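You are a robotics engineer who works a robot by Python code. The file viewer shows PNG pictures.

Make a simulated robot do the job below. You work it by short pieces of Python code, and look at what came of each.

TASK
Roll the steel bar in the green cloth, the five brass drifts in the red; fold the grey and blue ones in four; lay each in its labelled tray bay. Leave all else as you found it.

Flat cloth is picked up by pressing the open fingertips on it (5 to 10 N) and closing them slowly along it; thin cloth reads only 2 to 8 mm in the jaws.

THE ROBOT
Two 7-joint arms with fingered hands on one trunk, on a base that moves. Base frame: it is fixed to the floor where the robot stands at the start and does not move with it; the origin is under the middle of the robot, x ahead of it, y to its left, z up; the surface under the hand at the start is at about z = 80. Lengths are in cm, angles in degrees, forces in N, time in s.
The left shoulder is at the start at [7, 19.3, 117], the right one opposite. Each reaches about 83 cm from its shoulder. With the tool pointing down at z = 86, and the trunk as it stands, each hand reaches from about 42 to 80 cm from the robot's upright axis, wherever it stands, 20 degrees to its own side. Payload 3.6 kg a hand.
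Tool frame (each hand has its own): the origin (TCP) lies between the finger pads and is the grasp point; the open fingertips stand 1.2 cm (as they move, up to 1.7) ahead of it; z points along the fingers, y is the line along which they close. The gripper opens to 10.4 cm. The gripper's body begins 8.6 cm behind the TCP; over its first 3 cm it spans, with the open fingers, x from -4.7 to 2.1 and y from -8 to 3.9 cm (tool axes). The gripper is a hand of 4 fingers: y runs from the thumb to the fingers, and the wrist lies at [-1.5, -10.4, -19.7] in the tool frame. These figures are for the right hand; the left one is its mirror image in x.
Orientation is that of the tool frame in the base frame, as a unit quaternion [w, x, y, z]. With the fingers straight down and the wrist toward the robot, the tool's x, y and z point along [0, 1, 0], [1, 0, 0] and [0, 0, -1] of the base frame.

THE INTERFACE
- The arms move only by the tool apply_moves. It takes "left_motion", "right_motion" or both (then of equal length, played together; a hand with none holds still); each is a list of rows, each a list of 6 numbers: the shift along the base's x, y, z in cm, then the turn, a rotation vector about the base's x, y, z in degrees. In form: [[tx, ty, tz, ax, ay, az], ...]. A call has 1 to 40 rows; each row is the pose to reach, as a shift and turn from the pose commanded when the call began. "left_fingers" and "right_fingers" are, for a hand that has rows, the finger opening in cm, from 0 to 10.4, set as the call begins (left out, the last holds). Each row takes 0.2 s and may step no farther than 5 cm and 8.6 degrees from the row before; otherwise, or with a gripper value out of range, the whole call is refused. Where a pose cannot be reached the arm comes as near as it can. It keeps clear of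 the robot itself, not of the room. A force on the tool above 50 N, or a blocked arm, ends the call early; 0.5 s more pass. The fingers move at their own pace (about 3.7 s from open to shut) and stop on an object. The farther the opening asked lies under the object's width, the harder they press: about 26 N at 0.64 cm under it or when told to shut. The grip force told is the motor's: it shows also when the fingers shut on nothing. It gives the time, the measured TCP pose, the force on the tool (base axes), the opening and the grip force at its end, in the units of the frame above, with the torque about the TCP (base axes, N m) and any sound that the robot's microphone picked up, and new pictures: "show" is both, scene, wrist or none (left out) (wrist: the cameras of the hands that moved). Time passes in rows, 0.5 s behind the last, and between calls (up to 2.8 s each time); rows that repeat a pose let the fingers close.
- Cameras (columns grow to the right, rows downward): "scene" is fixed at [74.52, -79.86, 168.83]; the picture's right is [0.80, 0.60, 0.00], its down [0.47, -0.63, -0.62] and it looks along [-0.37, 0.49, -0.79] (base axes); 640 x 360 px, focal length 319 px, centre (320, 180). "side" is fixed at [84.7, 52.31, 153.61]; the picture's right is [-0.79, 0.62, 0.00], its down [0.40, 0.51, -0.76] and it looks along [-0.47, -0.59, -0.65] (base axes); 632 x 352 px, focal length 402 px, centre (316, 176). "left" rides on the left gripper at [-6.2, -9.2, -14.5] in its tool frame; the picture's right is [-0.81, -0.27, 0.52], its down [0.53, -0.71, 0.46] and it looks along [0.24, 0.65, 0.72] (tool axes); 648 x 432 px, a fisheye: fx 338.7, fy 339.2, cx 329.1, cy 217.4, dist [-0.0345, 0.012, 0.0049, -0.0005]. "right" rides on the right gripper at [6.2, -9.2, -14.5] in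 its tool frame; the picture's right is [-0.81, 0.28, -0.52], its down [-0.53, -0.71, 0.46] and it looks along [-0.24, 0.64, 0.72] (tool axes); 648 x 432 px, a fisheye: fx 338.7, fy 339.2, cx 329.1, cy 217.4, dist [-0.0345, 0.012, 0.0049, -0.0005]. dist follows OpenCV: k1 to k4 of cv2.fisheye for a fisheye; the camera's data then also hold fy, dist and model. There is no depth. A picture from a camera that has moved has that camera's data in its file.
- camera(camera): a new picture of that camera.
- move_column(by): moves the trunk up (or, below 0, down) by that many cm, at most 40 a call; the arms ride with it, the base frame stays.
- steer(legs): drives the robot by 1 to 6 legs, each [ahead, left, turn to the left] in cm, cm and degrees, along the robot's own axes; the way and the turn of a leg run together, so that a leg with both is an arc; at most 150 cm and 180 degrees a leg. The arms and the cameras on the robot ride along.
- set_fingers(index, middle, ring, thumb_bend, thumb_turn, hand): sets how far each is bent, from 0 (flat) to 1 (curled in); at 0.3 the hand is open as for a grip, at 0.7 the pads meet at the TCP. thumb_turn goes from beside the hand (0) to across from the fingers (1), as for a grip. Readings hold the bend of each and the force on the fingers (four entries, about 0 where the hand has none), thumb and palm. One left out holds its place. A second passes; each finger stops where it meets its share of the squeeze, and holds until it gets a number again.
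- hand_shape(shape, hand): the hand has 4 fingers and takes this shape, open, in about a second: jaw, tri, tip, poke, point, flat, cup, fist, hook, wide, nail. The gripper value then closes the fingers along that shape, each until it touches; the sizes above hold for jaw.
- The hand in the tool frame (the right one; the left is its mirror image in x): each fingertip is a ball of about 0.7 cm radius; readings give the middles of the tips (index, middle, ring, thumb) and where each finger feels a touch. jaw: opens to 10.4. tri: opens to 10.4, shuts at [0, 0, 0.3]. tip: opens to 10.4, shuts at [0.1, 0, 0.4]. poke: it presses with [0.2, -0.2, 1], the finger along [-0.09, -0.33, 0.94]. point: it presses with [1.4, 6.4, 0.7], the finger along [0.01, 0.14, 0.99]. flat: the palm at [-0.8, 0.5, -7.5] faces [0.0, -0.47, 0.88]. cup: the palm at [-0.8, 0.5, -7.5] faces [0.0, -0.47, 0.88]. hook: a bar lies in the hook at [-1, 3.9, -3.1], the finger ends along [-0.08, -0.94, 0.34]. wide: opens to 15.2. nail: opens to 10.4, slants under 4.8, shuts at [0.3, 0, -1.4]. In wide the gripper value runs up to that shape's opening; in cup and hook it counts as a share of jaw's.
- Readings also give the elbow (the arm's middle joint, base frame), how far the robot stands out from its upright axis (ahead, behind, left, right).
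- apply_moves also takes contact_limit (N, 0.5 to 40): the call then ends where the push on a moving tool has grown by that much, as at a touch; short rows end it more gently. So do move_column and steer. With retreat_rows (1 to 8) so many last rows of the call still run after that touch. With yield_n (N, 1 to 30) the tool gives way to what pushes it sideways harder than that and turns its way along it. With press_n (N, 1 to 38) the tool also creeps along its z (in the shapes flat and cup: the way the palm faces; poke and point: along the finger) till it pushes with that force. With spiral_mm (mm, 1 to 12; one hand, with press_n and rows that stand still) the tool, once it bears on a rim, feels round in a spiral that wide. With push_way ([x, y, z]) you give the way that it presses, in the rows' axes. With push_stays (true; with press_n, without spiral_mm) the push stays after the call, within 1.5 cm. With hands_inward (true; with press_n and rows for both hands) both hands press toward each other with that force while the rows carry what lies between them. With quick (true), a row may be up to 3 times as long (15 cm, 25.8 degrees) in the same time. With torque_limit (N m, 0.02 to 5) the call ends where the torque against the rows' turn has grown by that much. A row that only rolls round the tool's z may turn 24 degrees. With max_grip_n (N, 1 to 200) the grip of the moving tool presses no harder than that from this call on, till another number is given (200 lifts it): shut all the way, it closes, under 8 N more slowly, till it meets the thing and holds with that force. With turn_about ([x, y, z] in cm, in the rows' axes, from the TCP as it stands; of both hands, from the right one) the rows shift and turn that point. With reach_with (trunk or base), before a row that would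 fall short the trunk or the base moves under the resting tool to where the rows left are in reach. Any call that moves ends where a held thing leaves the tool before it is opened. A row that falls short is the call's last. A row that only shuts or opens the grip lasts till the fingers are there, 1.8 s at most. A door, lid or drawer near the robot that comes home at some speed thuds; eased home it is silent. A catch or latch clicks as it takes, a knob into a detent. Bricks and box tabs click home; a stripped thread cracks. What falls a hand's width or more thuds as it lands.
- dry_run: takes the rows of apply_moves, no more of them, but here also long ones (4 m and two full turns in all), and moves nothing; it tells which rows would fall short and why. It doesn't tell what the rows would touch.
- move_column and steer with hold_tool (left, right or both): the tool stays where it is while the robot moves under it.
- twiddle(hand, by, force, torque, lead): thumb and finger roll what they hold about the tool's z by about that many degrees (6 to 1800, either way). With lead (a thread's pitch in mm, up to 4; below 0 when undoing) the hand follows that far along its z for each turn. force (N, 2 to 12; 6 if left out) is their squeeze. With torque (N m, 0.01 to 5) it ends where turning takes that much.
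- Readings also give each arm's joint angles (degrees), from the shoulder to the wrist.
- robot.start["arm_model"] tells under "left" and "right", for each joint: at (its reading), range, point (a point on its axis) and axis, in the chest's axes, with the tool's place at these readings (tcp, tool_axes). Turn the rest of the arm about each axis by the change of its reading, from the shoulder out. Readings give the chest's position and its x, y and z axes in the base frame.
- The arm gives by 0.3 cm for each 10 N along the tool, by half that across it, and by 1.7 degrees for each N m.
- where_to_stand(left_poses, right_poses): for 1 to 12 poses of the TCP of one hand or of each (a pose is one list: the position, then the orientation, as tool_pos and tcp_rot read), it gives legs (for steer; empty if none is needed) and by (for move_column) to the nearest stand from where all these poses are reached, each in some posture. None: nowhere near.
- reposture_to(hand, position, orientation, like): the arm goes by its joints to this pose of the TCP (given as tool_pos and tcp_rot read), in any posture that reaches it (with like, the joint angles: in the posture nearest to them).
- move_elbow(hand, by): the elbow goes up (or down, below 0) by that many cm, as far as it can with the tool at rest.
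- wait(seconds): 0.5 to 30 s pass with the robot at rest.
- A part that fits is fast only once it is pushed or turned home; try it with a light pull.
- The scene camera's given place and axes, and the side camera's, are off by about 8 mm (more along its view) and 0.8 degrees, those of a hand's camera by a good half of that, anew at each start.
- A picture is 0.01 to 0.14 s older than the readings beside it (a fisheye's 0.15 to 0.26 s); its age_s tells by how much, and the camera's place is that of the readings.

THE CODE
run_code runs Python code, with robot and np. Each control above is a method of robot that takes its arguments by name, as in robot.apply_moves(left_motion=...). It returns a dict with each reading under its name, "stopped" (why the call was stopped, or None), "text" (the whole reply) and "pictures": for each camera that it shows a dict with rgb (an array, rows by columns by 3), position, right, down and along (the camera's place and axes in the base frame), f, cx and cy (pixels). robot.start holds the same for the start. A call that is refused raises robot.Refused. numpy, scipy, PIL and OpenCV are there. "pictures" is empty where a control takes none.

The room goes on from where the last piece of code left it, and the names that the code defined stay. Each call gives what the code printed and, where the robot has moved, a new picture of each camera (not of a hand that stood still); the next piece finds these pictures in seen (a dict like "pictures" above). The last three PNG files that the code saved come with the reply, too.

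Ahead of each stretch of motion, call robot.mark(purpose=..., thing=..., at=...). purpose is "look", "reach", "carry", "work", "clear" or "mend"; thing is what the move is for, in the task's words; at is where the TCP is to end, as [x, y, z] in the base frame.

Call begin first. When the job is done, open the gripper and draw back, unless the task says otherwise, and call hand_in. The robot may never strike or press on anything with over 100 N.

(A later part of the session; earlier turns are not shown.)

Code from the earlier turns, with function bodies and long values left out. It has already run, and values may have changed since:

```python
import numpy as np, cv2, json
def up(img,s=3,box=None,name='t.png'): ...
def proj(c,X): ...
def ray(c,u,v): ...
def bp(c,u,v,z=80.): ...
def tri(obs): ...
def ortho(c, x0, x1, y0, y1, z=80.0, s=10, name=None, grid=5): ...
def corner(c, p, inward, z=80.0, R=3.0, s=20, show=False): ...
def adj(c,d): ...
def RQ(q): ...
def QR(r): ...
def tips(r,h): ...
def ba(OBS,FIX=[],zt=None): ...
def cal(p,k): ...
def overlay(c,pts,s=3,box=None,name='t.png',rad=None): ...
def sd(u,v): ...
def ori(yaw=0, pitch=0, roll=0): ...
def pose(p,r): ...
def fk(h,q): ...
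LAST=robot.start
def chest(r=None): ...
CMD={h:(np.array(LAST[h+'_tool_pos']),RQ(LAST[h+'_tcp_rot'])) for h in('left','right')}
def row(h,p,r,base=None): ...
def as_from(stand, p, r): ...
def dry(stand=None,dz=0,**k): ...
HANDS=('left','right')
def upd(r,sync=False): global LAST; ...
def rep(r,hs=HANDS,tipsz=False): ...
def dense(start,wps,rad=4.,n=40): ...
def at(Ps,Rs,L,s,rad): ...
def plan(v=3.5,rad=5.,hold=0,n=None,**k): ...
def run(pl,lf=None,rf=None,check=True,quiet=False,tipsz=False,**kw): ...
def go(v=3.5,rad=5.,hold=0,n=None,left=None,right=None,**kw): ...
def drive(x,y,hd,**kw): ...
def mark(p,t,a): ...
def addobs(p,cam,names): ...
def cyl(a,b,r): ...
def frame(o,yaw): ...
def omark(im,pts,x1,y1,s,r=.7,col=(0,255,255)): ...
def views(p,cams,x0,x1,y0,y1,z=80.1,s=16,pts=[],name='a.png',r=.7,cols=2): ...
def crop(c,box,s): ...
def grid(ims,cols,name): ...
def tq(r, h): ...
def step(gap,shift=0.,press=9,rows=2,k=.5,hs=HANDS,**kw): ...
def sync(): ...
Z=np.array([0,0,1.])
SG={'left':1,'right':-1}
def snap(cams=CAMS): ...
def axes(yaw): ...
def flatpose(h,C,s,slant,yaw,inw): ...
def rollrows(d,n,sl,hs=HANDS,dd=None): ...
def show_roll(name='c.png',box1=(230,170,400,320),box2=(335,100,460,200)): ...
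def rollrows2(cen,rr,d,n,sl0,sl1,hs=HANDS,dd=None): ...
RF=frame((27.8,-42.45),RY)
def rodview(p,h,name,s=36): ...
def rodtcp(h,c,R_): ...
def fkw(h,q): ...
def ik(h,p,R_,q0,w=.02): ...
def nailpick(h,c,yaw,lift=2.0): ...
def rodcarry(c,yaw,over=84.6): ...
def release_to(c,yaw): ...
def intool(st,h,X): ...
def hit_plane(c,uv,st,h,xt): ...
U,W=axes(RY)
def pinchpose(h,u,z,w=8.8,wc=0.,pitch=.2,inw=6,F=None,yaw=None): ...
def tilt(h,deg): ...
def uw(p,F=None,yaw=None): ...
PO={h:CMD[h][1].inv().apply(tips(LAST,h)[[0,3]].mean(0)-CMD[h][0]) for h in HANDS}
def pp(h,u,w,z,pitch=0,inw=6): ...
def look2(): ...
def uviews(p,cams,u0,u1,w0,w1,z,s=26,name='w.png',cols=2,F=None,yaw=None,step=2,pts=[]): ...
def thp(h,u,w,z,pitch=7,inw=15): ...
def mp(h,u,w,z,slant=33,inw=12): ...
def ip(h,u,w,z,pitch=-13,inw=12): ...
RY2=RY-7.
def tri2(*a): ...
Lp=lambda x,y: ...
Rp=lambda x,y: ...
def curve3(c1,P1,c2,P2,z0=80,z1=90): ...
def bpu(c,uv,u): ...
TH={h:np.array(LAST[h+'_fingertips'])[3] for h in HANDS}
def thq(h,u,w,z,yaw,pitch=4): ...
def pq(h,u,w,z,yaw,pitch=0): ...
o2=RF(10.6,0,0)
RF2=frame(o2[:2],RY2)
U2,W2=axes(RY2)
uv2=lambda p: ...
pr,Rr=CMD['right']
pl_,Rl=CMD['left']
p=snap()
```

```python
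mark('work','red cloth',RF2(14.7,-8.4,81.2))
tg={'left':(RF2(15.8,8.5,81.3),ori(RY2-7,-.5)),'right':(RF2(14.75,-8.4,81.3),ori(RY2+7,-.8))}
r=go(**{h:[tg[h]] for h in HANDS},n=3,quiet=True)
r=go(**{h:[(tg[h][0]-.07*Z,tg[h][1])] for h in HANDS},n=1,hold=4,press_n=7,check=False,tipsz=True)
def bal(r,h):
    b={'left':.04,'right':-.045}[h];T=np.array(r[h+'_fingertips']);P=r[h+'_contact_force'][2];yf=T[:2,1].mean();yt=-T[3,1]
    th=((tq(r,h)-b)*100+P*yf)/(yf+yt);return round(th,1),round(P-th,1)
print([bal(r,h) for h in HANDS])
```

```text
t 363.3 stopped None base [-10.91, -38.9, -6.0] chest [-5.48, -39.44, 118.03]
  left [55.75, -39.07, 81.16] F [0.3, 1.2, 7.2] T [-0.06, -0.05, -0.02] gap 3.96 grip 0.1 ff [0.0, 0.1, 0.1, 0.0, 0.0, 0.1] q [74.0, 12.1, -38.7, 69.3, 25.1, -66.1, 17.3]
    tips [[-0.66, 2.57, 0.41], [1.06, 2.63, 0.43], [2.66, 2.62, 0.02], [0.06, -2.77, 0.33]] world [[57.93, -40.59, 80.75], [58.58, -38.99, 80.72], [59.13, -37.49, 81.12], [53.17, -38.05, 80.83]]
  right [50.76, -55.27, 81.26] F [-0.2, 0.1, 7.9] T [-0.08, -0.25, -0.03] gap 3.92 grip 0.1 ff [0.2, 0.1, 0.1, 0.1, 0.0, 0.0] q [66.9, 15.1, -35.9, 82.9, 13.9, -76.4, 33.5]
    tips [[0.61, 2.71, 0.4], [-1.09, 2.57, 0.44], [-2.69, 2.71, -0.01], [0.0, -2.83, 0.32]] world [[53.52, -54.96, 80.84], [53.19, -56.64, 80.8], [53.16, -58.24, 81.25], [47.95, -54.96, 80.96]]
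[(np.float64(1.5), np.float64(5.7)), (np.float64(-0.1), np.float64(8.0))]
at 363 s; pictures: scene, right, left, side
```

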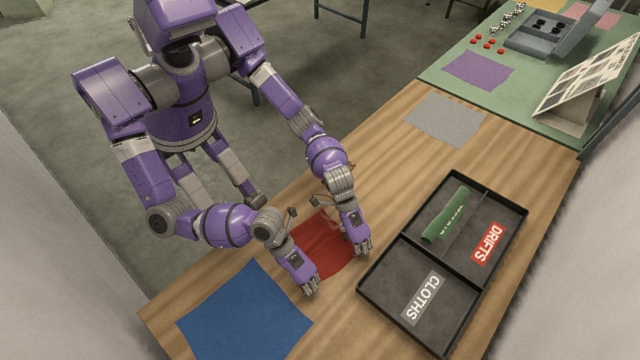

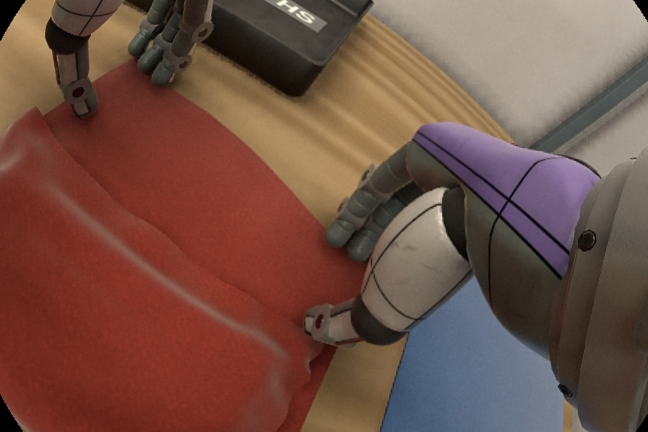

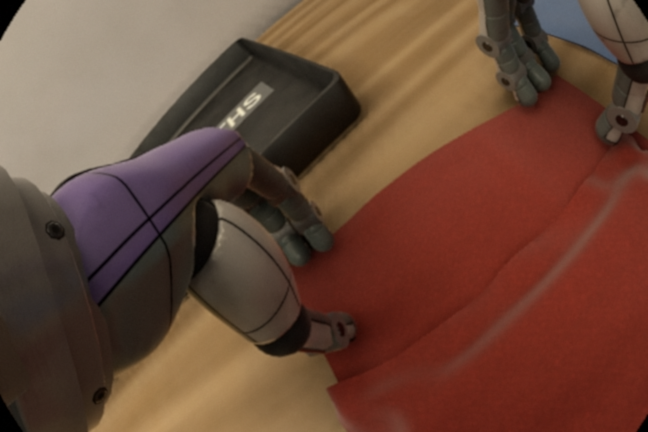

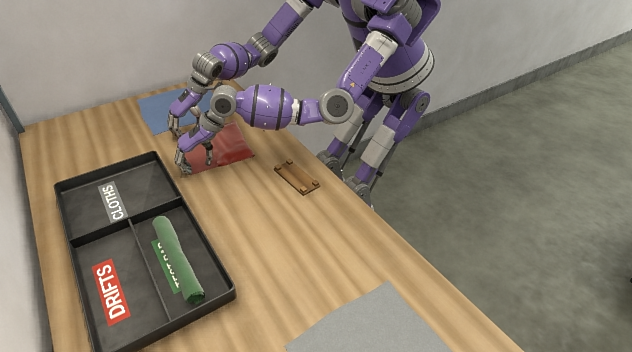

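```python
a={h+'_motion':[[0,0,0,*tilt(h,d)]]*3 for h,d in (('left',-.45),('right',-1.0))}
r=robot.apply_moves(**a,press_n=6.5);upd(r,True);B_=[bal(r,h) for h in HANDS];print(B_)
if all(b[0]>1.8 and b[1]>1.2 for b in B_):
    a={h+'_motion':[[*(-U2*2.2*min(1,(i+1)/11)),0,0,0] for i in range(16)] for h in HANDS}
    r=robot.apply_moves(**a,press_n=6,left_fingers=0,right_fingers=0,max_grip_n=13);upd(r,True);rep(r,tipsz=True)
    p=snap(['left','right'])
    grid([crop(p['left'],(220,0,648,400),2.2),crop(p['right'],(0,0,428,400),2.2)],2,'c.png')
```

```text
[(np.float64(4.5), np.float64(2.3)), (np.float64(2.1), np.float64(4.5))]
t 367.7 stopped None base [-10.91, -38.9, -6.0] chest [-5.44, -39.45, 118.02]
  left [53.6, -38.69, 81.21] F [0.9, -1.3, 6.2] T [-0.01, 0.09, -0.05] gap 0.0 grip 12.9 ff [0.1, 0.1, 0.1, 0.1, 2.1, 0.1] q [70.3, 14.6, -38.5, 77.5, 24.0, -68.9, 19.7]
    tips [[-0.29, 0.23, 0.39], [1.1, 0.28, 0.4], [2.71, -0.02, -0.01], [0.19, -0.51, 0.35]] world [[53.71, -39.05, 80.82], [54.25, -37.76, 80.8], [54.53, -36.14, 81.2], [53.19, -38.34, 80.86]]
  right [48.63, -54.66, 81.27] F [0.2, 1.4, 5.9] T [0.0, -0.02, -0.02] gap 0.0 grip 13.0 ff [0.0, 0.1, 0.0, 0.2, 0.9, 0.0] q [63.4, 16.5, -36.0, 89.7, 12.5, -78.6, 35.5]
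    tips [[0.77, 0.39, 0.49], [-1.15, 0.32, 0.43], [-2.79, -0.12, 0.03], [-0.07, -0.66, 0.32]] world [[49.11, -53.94, 80.79], [48.82, -55.84, 80.83], [48.2, -57.42, 81.22], [47.97, -54.66, 80.95]]
at 368 s; pictures: scene, right, left, side, c.png
```

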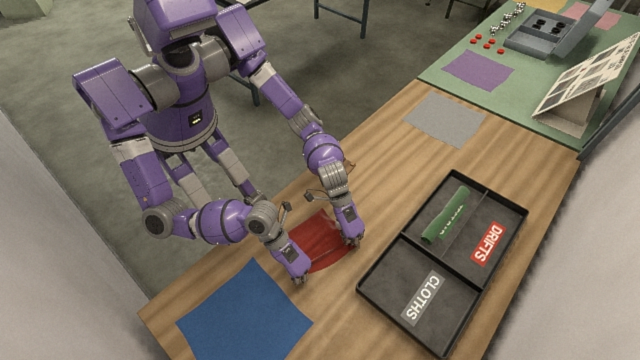

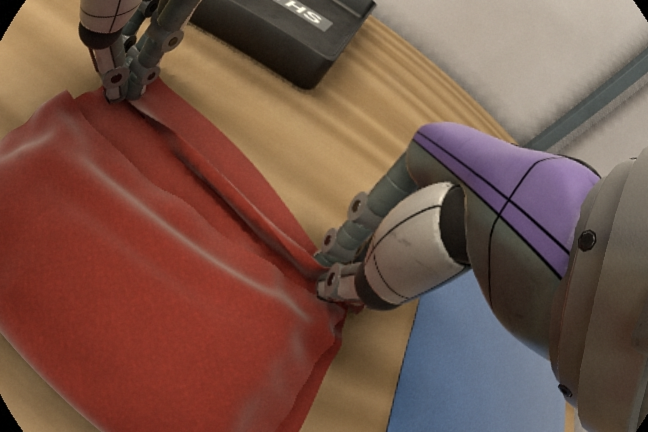

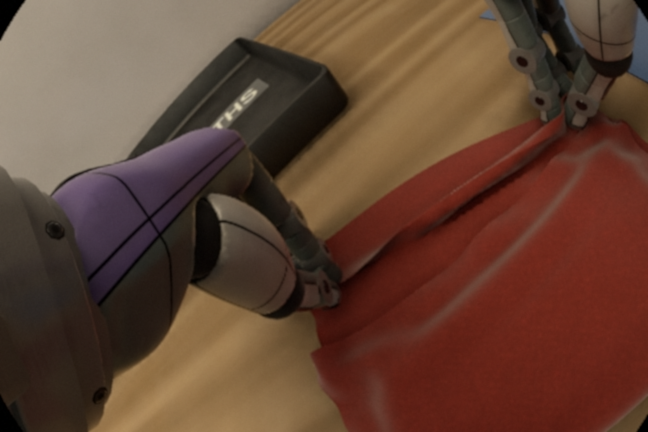

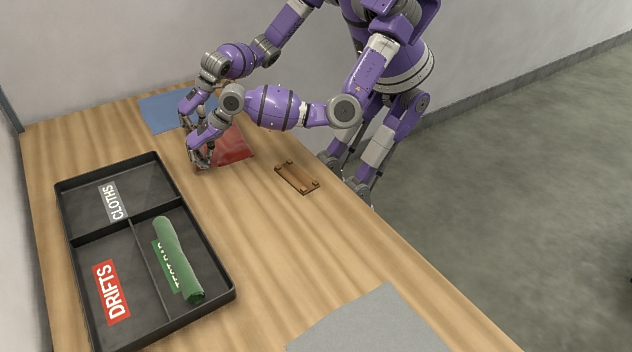

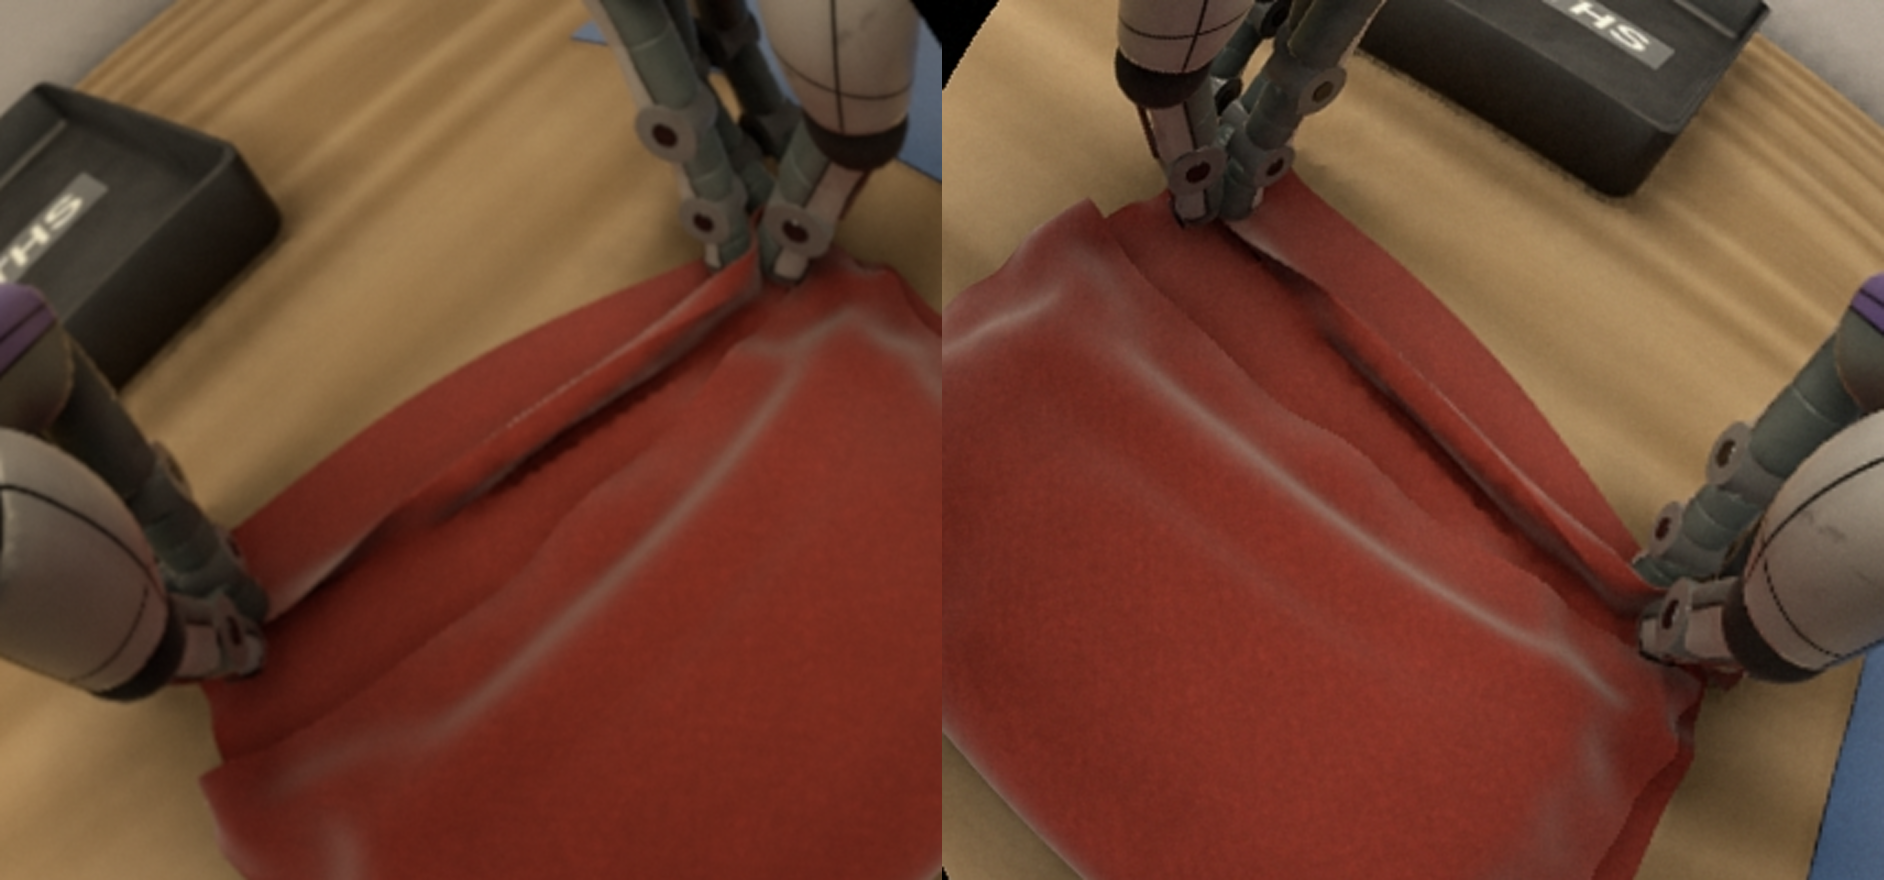

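```python
a={h+'_motion':[[*(U2*du+Z*dz),0,0,0] for du,dz in ((0,.25),(0,.55),(-.1,1.),(-.3,1.6),(-.4,2.))] for h in HANDS}
r=robot.apply_moves(**a,max_grip_n=12);upd(r,True);rep(r,tipsz=True)
p=snap(['left','right'])
grid([crop(p['left'],(220,0,648,400),2.2),crop(p['right'],(0,0,428,400),2.2)],2,'c.png')
```

```text
t 369.1 stopped None base [-10.91, -38.9, -6.0] chest [-5.36, -39.47, 118.02]
  left [53.14, -38.55, 82.88] F [0.1, -0.5, 0.3] T [-0.05, 0.06, -0.04] gap 0.0 grip 11.5 ff [0.0, 0.0, 0.1, 0.0, 0.0, 0.0] q [70.7, 15.3, -37.9, 80.8, 24.4, -72.4, 20.3]
    tips [[-0.29, 0.23, 0.39], [1.1, 0.28, 0.4], [2.71, -0.02, -0.01], [0.19, -0.51, 0.35]] world [[53.25, -38.9, 82.49], [53.78, -37.62, 82.47], [54.06, -36.0, 82.87], [52.73, -38.2, 82.53]]
  right [48.19, -54.68, 82.87] F [0.0, 1.2, -0.3] T [-0.04, -0.05, -0.04] gap 0.0 grip 11.7 ff [0.0, 0.0, 0.0, 0.0, 0.1, 0.0] q [64.0, 16.8, -35.4, 92.5, 13.1, -82.0, 35.4]
    tips [[0.77, 0.39, 0.49], [-1.15, 0.32, 0.43], [-2.79, -0.12, 0.03], [0.0, -0.61, 0.27]] world [[48.66, -53.96, 82.38], [48.38, -55.86, 82.44], [47.76, -57.44, 82.83], [47.58, -54.61, 82.6]]
at 370 s; pictures: scene, right, left, side, c.png
```

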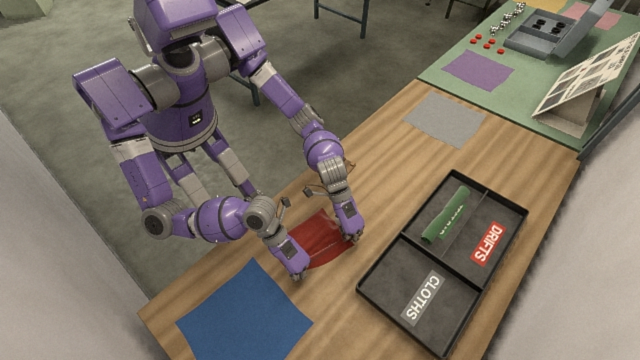

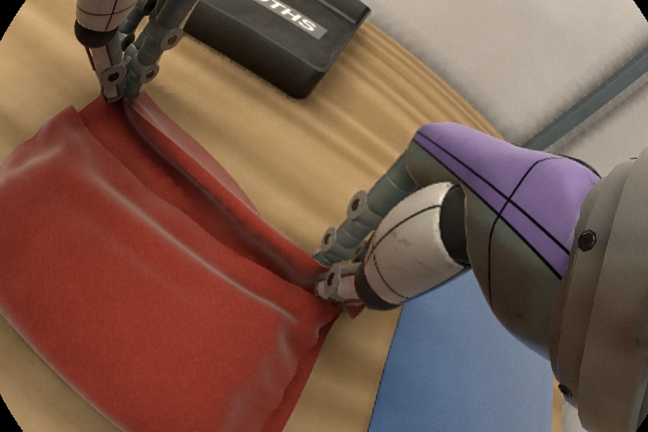

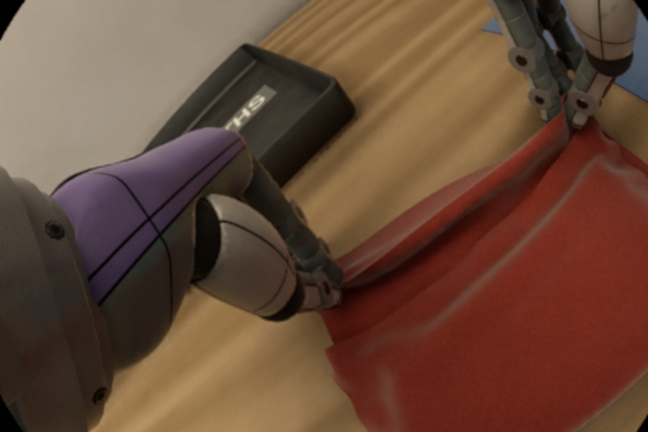

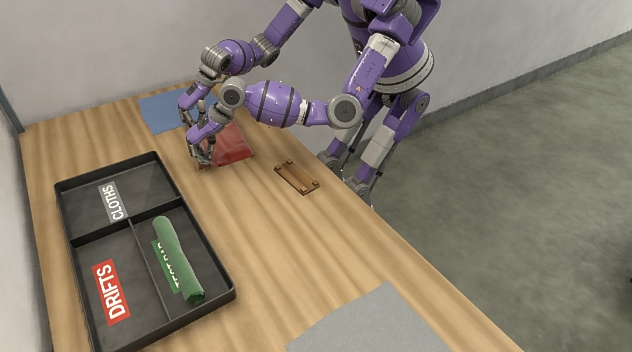

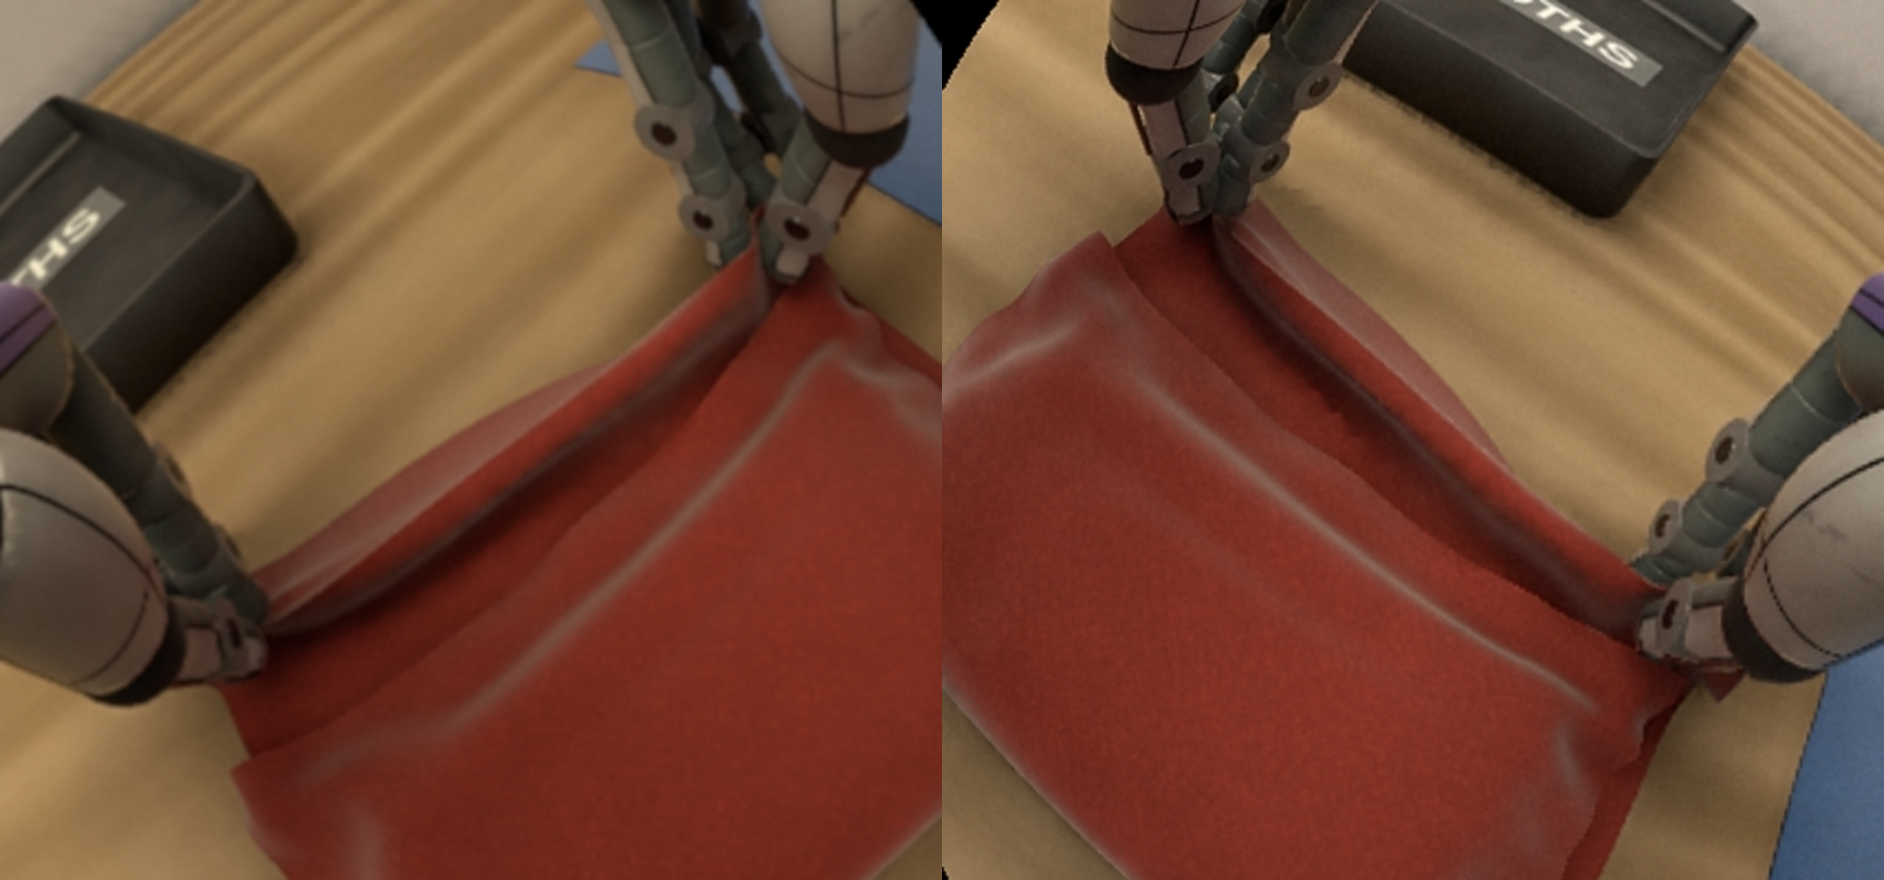

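```python
print(CMD)
look2()
```

```text
{'left': (array([ 53.14, -38.55,  82.88]), Rotation.from_matrix(array([[ 3.47961944e-01,  9.37504937e-01, -2.64174903e-03],
                            [ 9.37480939e-01, -3.47971943e-01, -6.70936261e-03],
                            [-7.20931512e-03, -1.41986511e-04, -9.99974002e-01]]))), 'right': (array([ 48.19, -54.68,  82.87]), Rotation.from_matrix(array([[ 1.10145252e-01,  9.93915489e-01,  1.56013105e-04],
                            [ 9.93911489e-01, -1.10145252e-01,  2.82423724e-03],
                            [ 2.82423724e-03, -1.56013105e-04, -9.99996000e-01]])))}
at 375 s; pictures: c.png, d.png
```

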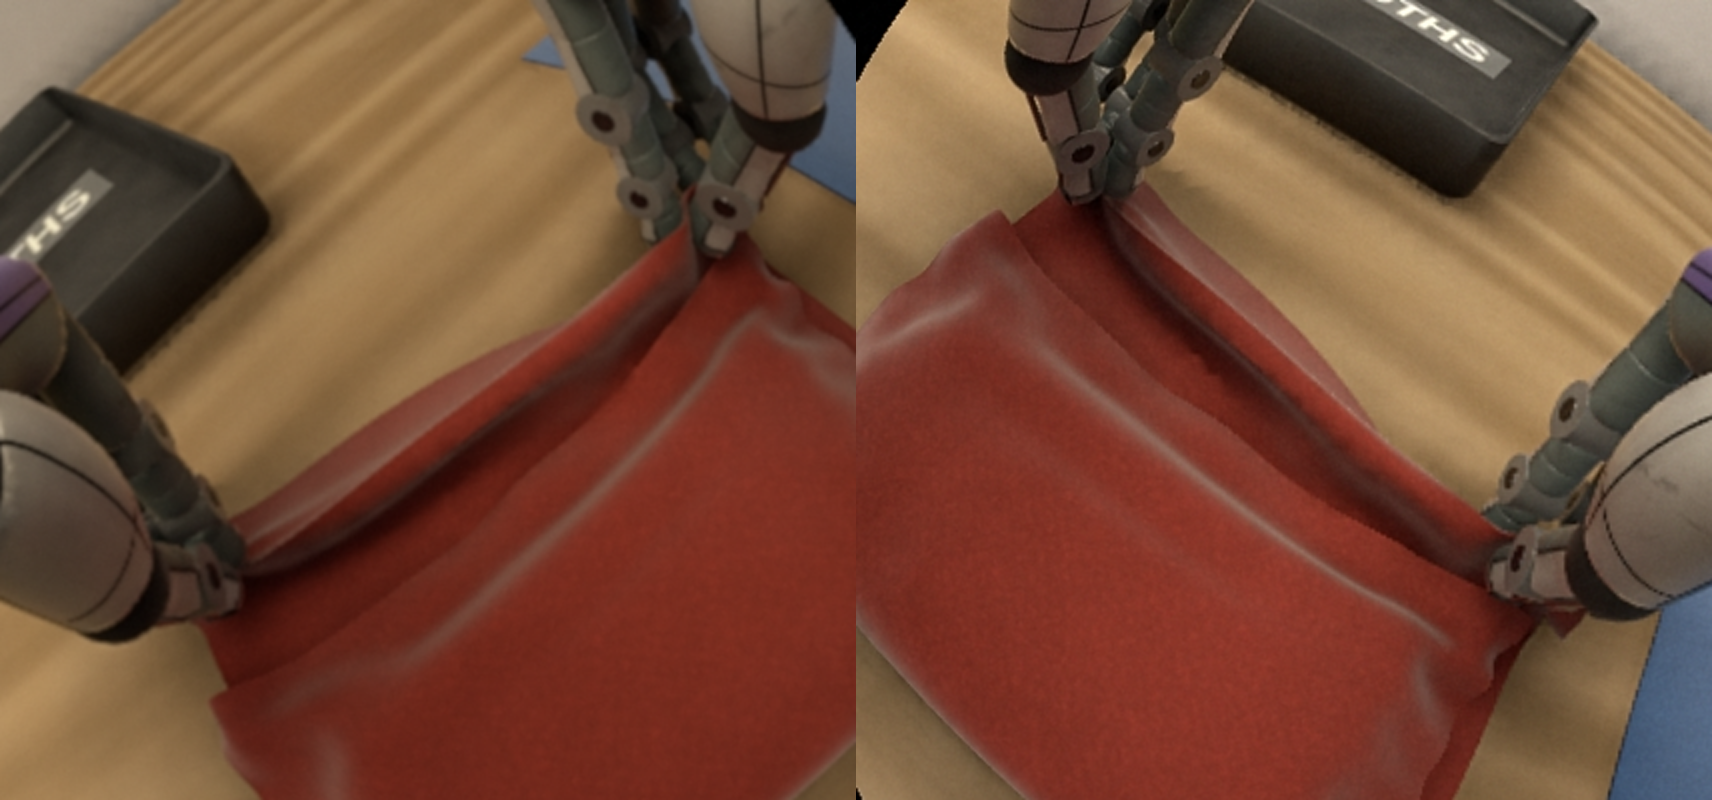

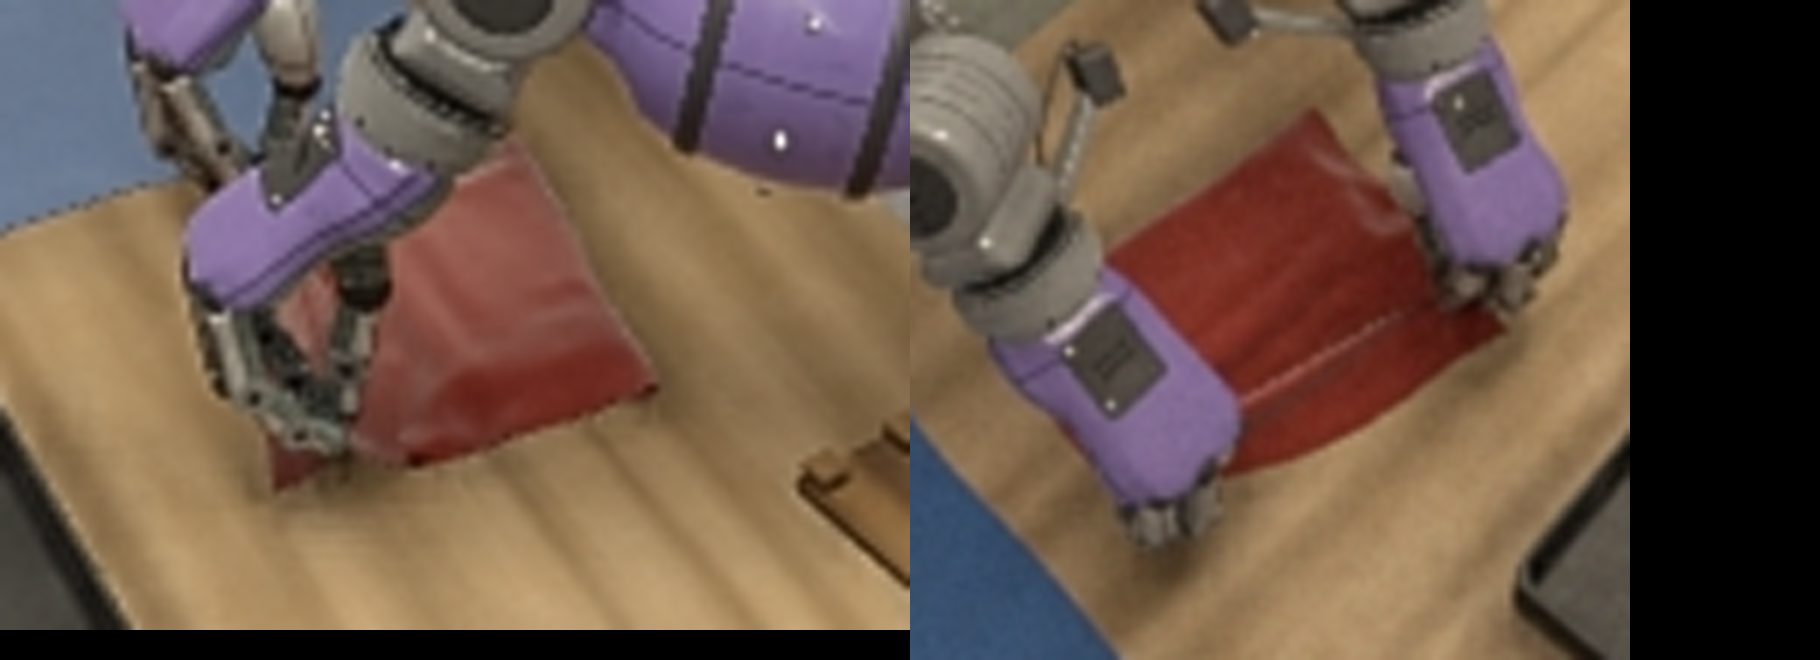

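```python
S0={h:uv2(CMD[h][0]) for h in HANDS};print(S0)
R0={h:CMD[h][1] for h in HANDS}
F0={h:np.array(LAST[h+'_contact_force']) for h in HANDS};print(F0)
wl={h:S0[h][1]-0.12*SG[h] for h in HANDS}
path={}
for h in HANDS:
    u0,z0=S0[h][0],S0[h][2]
    # involute about front drift
    c=np.array([7.4,80.95]);rr=0.85
    d=np.array([u0,z0-.3])-c;Lt=np.sqrt(d@d-rr**2);a0=np.arctan2(d[1],d[0])+np.arctan2(rr,Lt)
    L=Lt+rr*a0;print(h,L,np.degrees(a0))
    pts=[]
    for a,ex in zip(np.linspace(a0,np.pi/2,5)[1:],[.1,.2,.4,.6]):
        t=c+rr*np.array([np.sin(a),-np.cos(a)]);q=t+(L+ex-rr*a)*np.array([np.cos(a),np.sin(a)])
        pts.append((RF2(q[0],wl[h],q[1]+.3),R0[h]))
    path[h]=pts;print([uv2(p).round(2).tolist() for p,_ in pts])
mark('work','red cloth',path['right'][-1][0])
r=go(left=path['left'],right=path['right'],v=.7,hold=2)
look2()
```

```text
{'left': array([13.20842766,  8.41593317, 82.88      ]), 'right': array([12.16067027, -8.4239482 , 82.87      ])}
{'left': array([ 0.1, -0.5,  0.3]), 'right': array([ 0. ,  1.2, -0.3])}
left 6.325336537006757 23.775254867866852
[[12.39, 8.3, 84.37], [11.22, 8.3, 85.54], [9.82, 8.3, 86.41], [8.25, 8.3, 86.84]]
right 5.379562143338285 28.524138629443122
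[[11.47, -8.3, 83.99], [10.53, -8.3, 84.86], [9.46, -8.3, 85.53], [8.25, -8.3, 85.89]]
t 378.8 stopped None base [-10.91, -38.9, -6.0] chest [-5.35, -39.47, 118.02]
  left [48.3, -37.48, 86.84] F [0.5, -0.2, 0.1] T [0.01, 0.08, -0.02] gap 0.0 grip 11.9 ff [0.0, 0.0, 0.1, 0.1, 0.0, 0.0] q [67.1, 19.8, -36.2, 98.4, 24.9, -83.6, 24.9]
  right [44.41, -53.67, 85.86] F [0.0, 0.5, -0.3] T [-0.04, -0.01, -0.02] gap 0.0 grip 12.2 ff [0.1, 0.0, 0.0, 0.0, 0.1, 0.0] q [61.6, 18.2, -34.9, 104.6, 12.8, -91.2, 37.7]
at 381 s; pictures: scene, right, left, side, c.png, d.png
```

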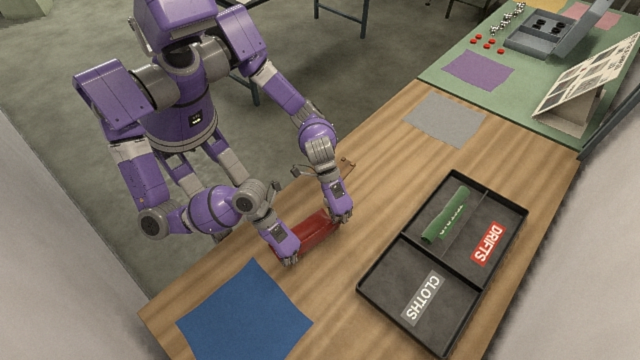

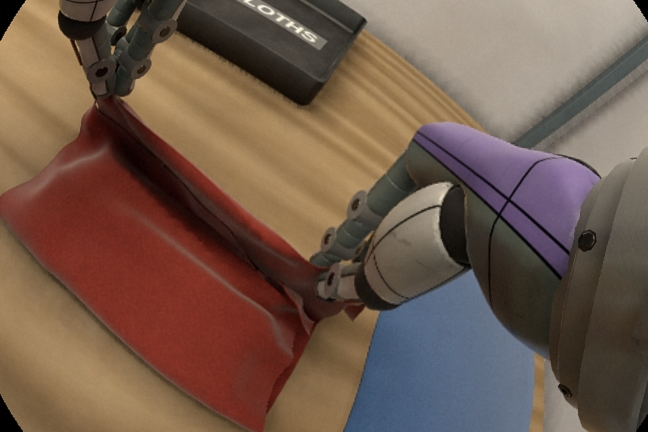

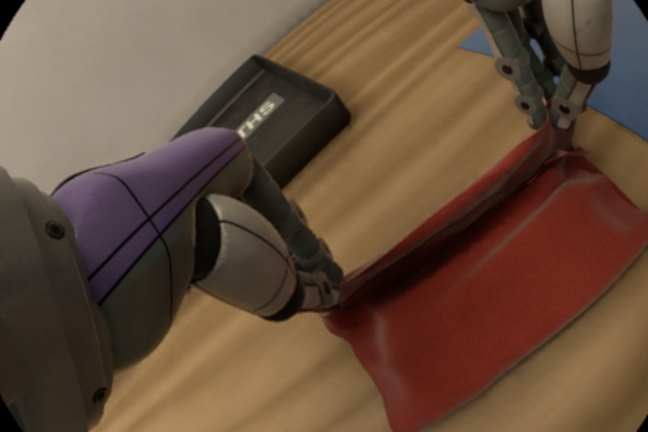

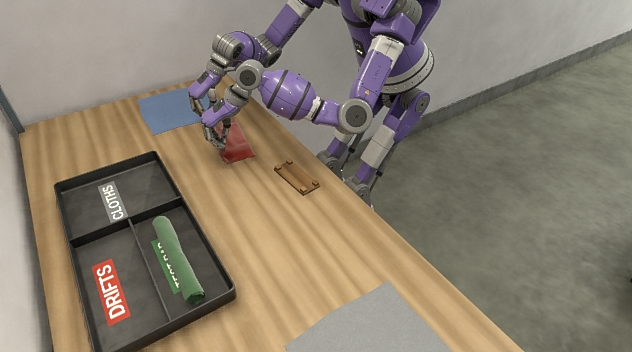

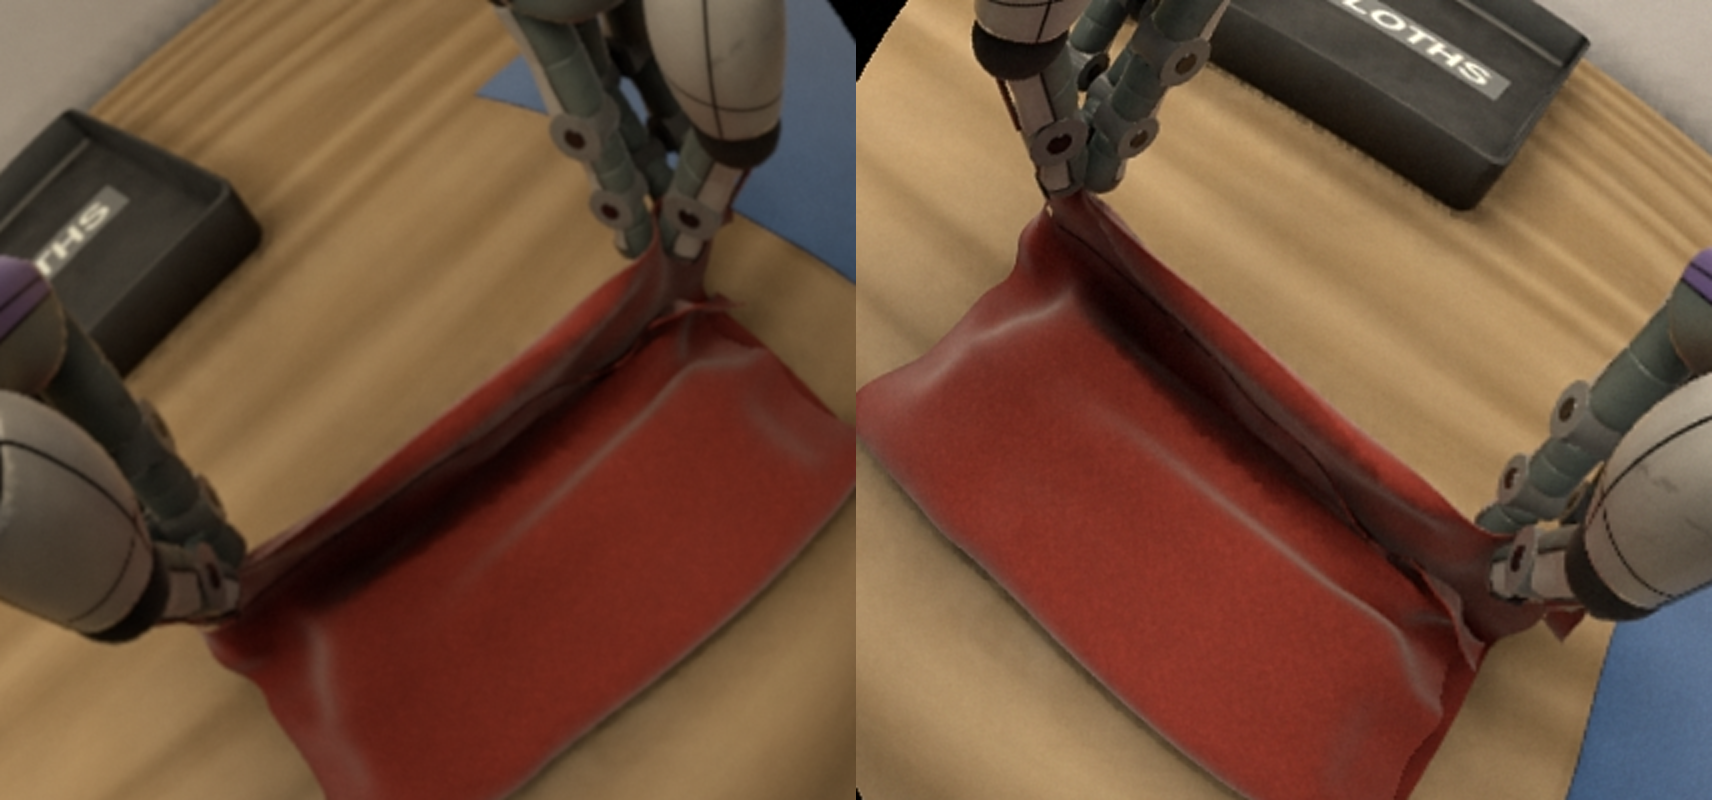

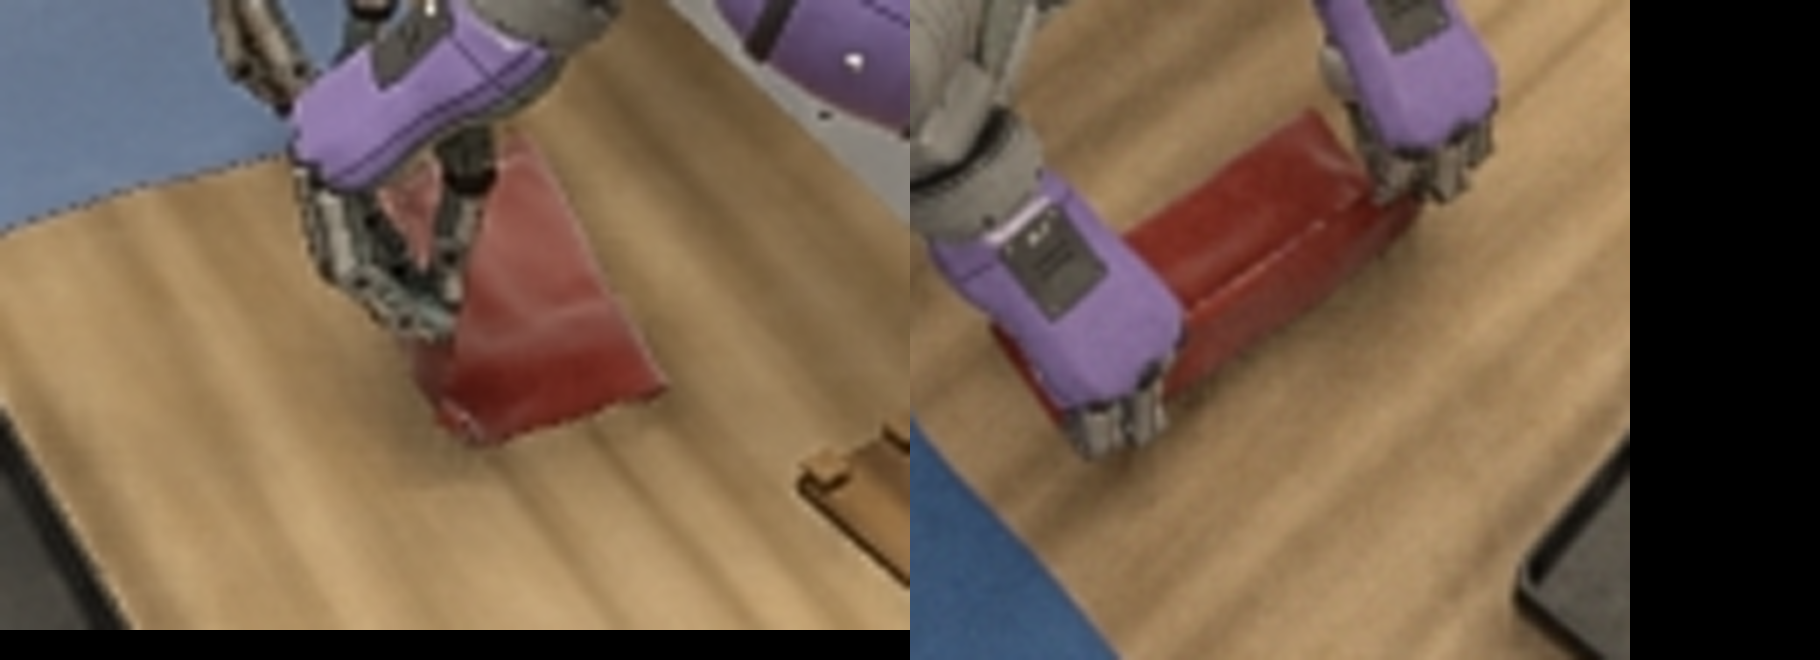

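```python
S={h:uv2(CMD[h][0]) for h in HANDS}
path={h:[(RF2(7.2,wl[h],S[h][2]+2.2),R0[h])] for h in HANDS}
mark('work','red cloth',path['right'][-1][0])
r=go(left=path['left'],right=path['right'],v=.4,hold=3)
look2()
```

```text
t 384.4 stopped None base [-10.91, -38.9, -6.0] chest [-5.34, -39.46, 118.02]
  left [47.3, -37.2, 88.98] F [0.7, -0.3, -1.0] T [-0.03, 0.1, -0.04] gap 0.0 grip 12.2 ff [0.1, 0.0, 0.1, 0.0, 0.0, 0.1] q [67.8, 20.5, -35.3, 102.4, 26.0, -87.8, 25.8]
  right [43.41, -53.4, 88.02] F [-0.1, 0.6, -1.0] T [-0.04, -0.05, -0.02] gap 0.0 grip 12.5 ff [0.0, 0.0, 0.1, 0.0, 0.0, 0.1] q [62.5, 18.2, -34.3, 108.5, 13.5, -95.9, 38.0]
at 386 s; pictures: scene, right, left, side, c.png, d.png
```

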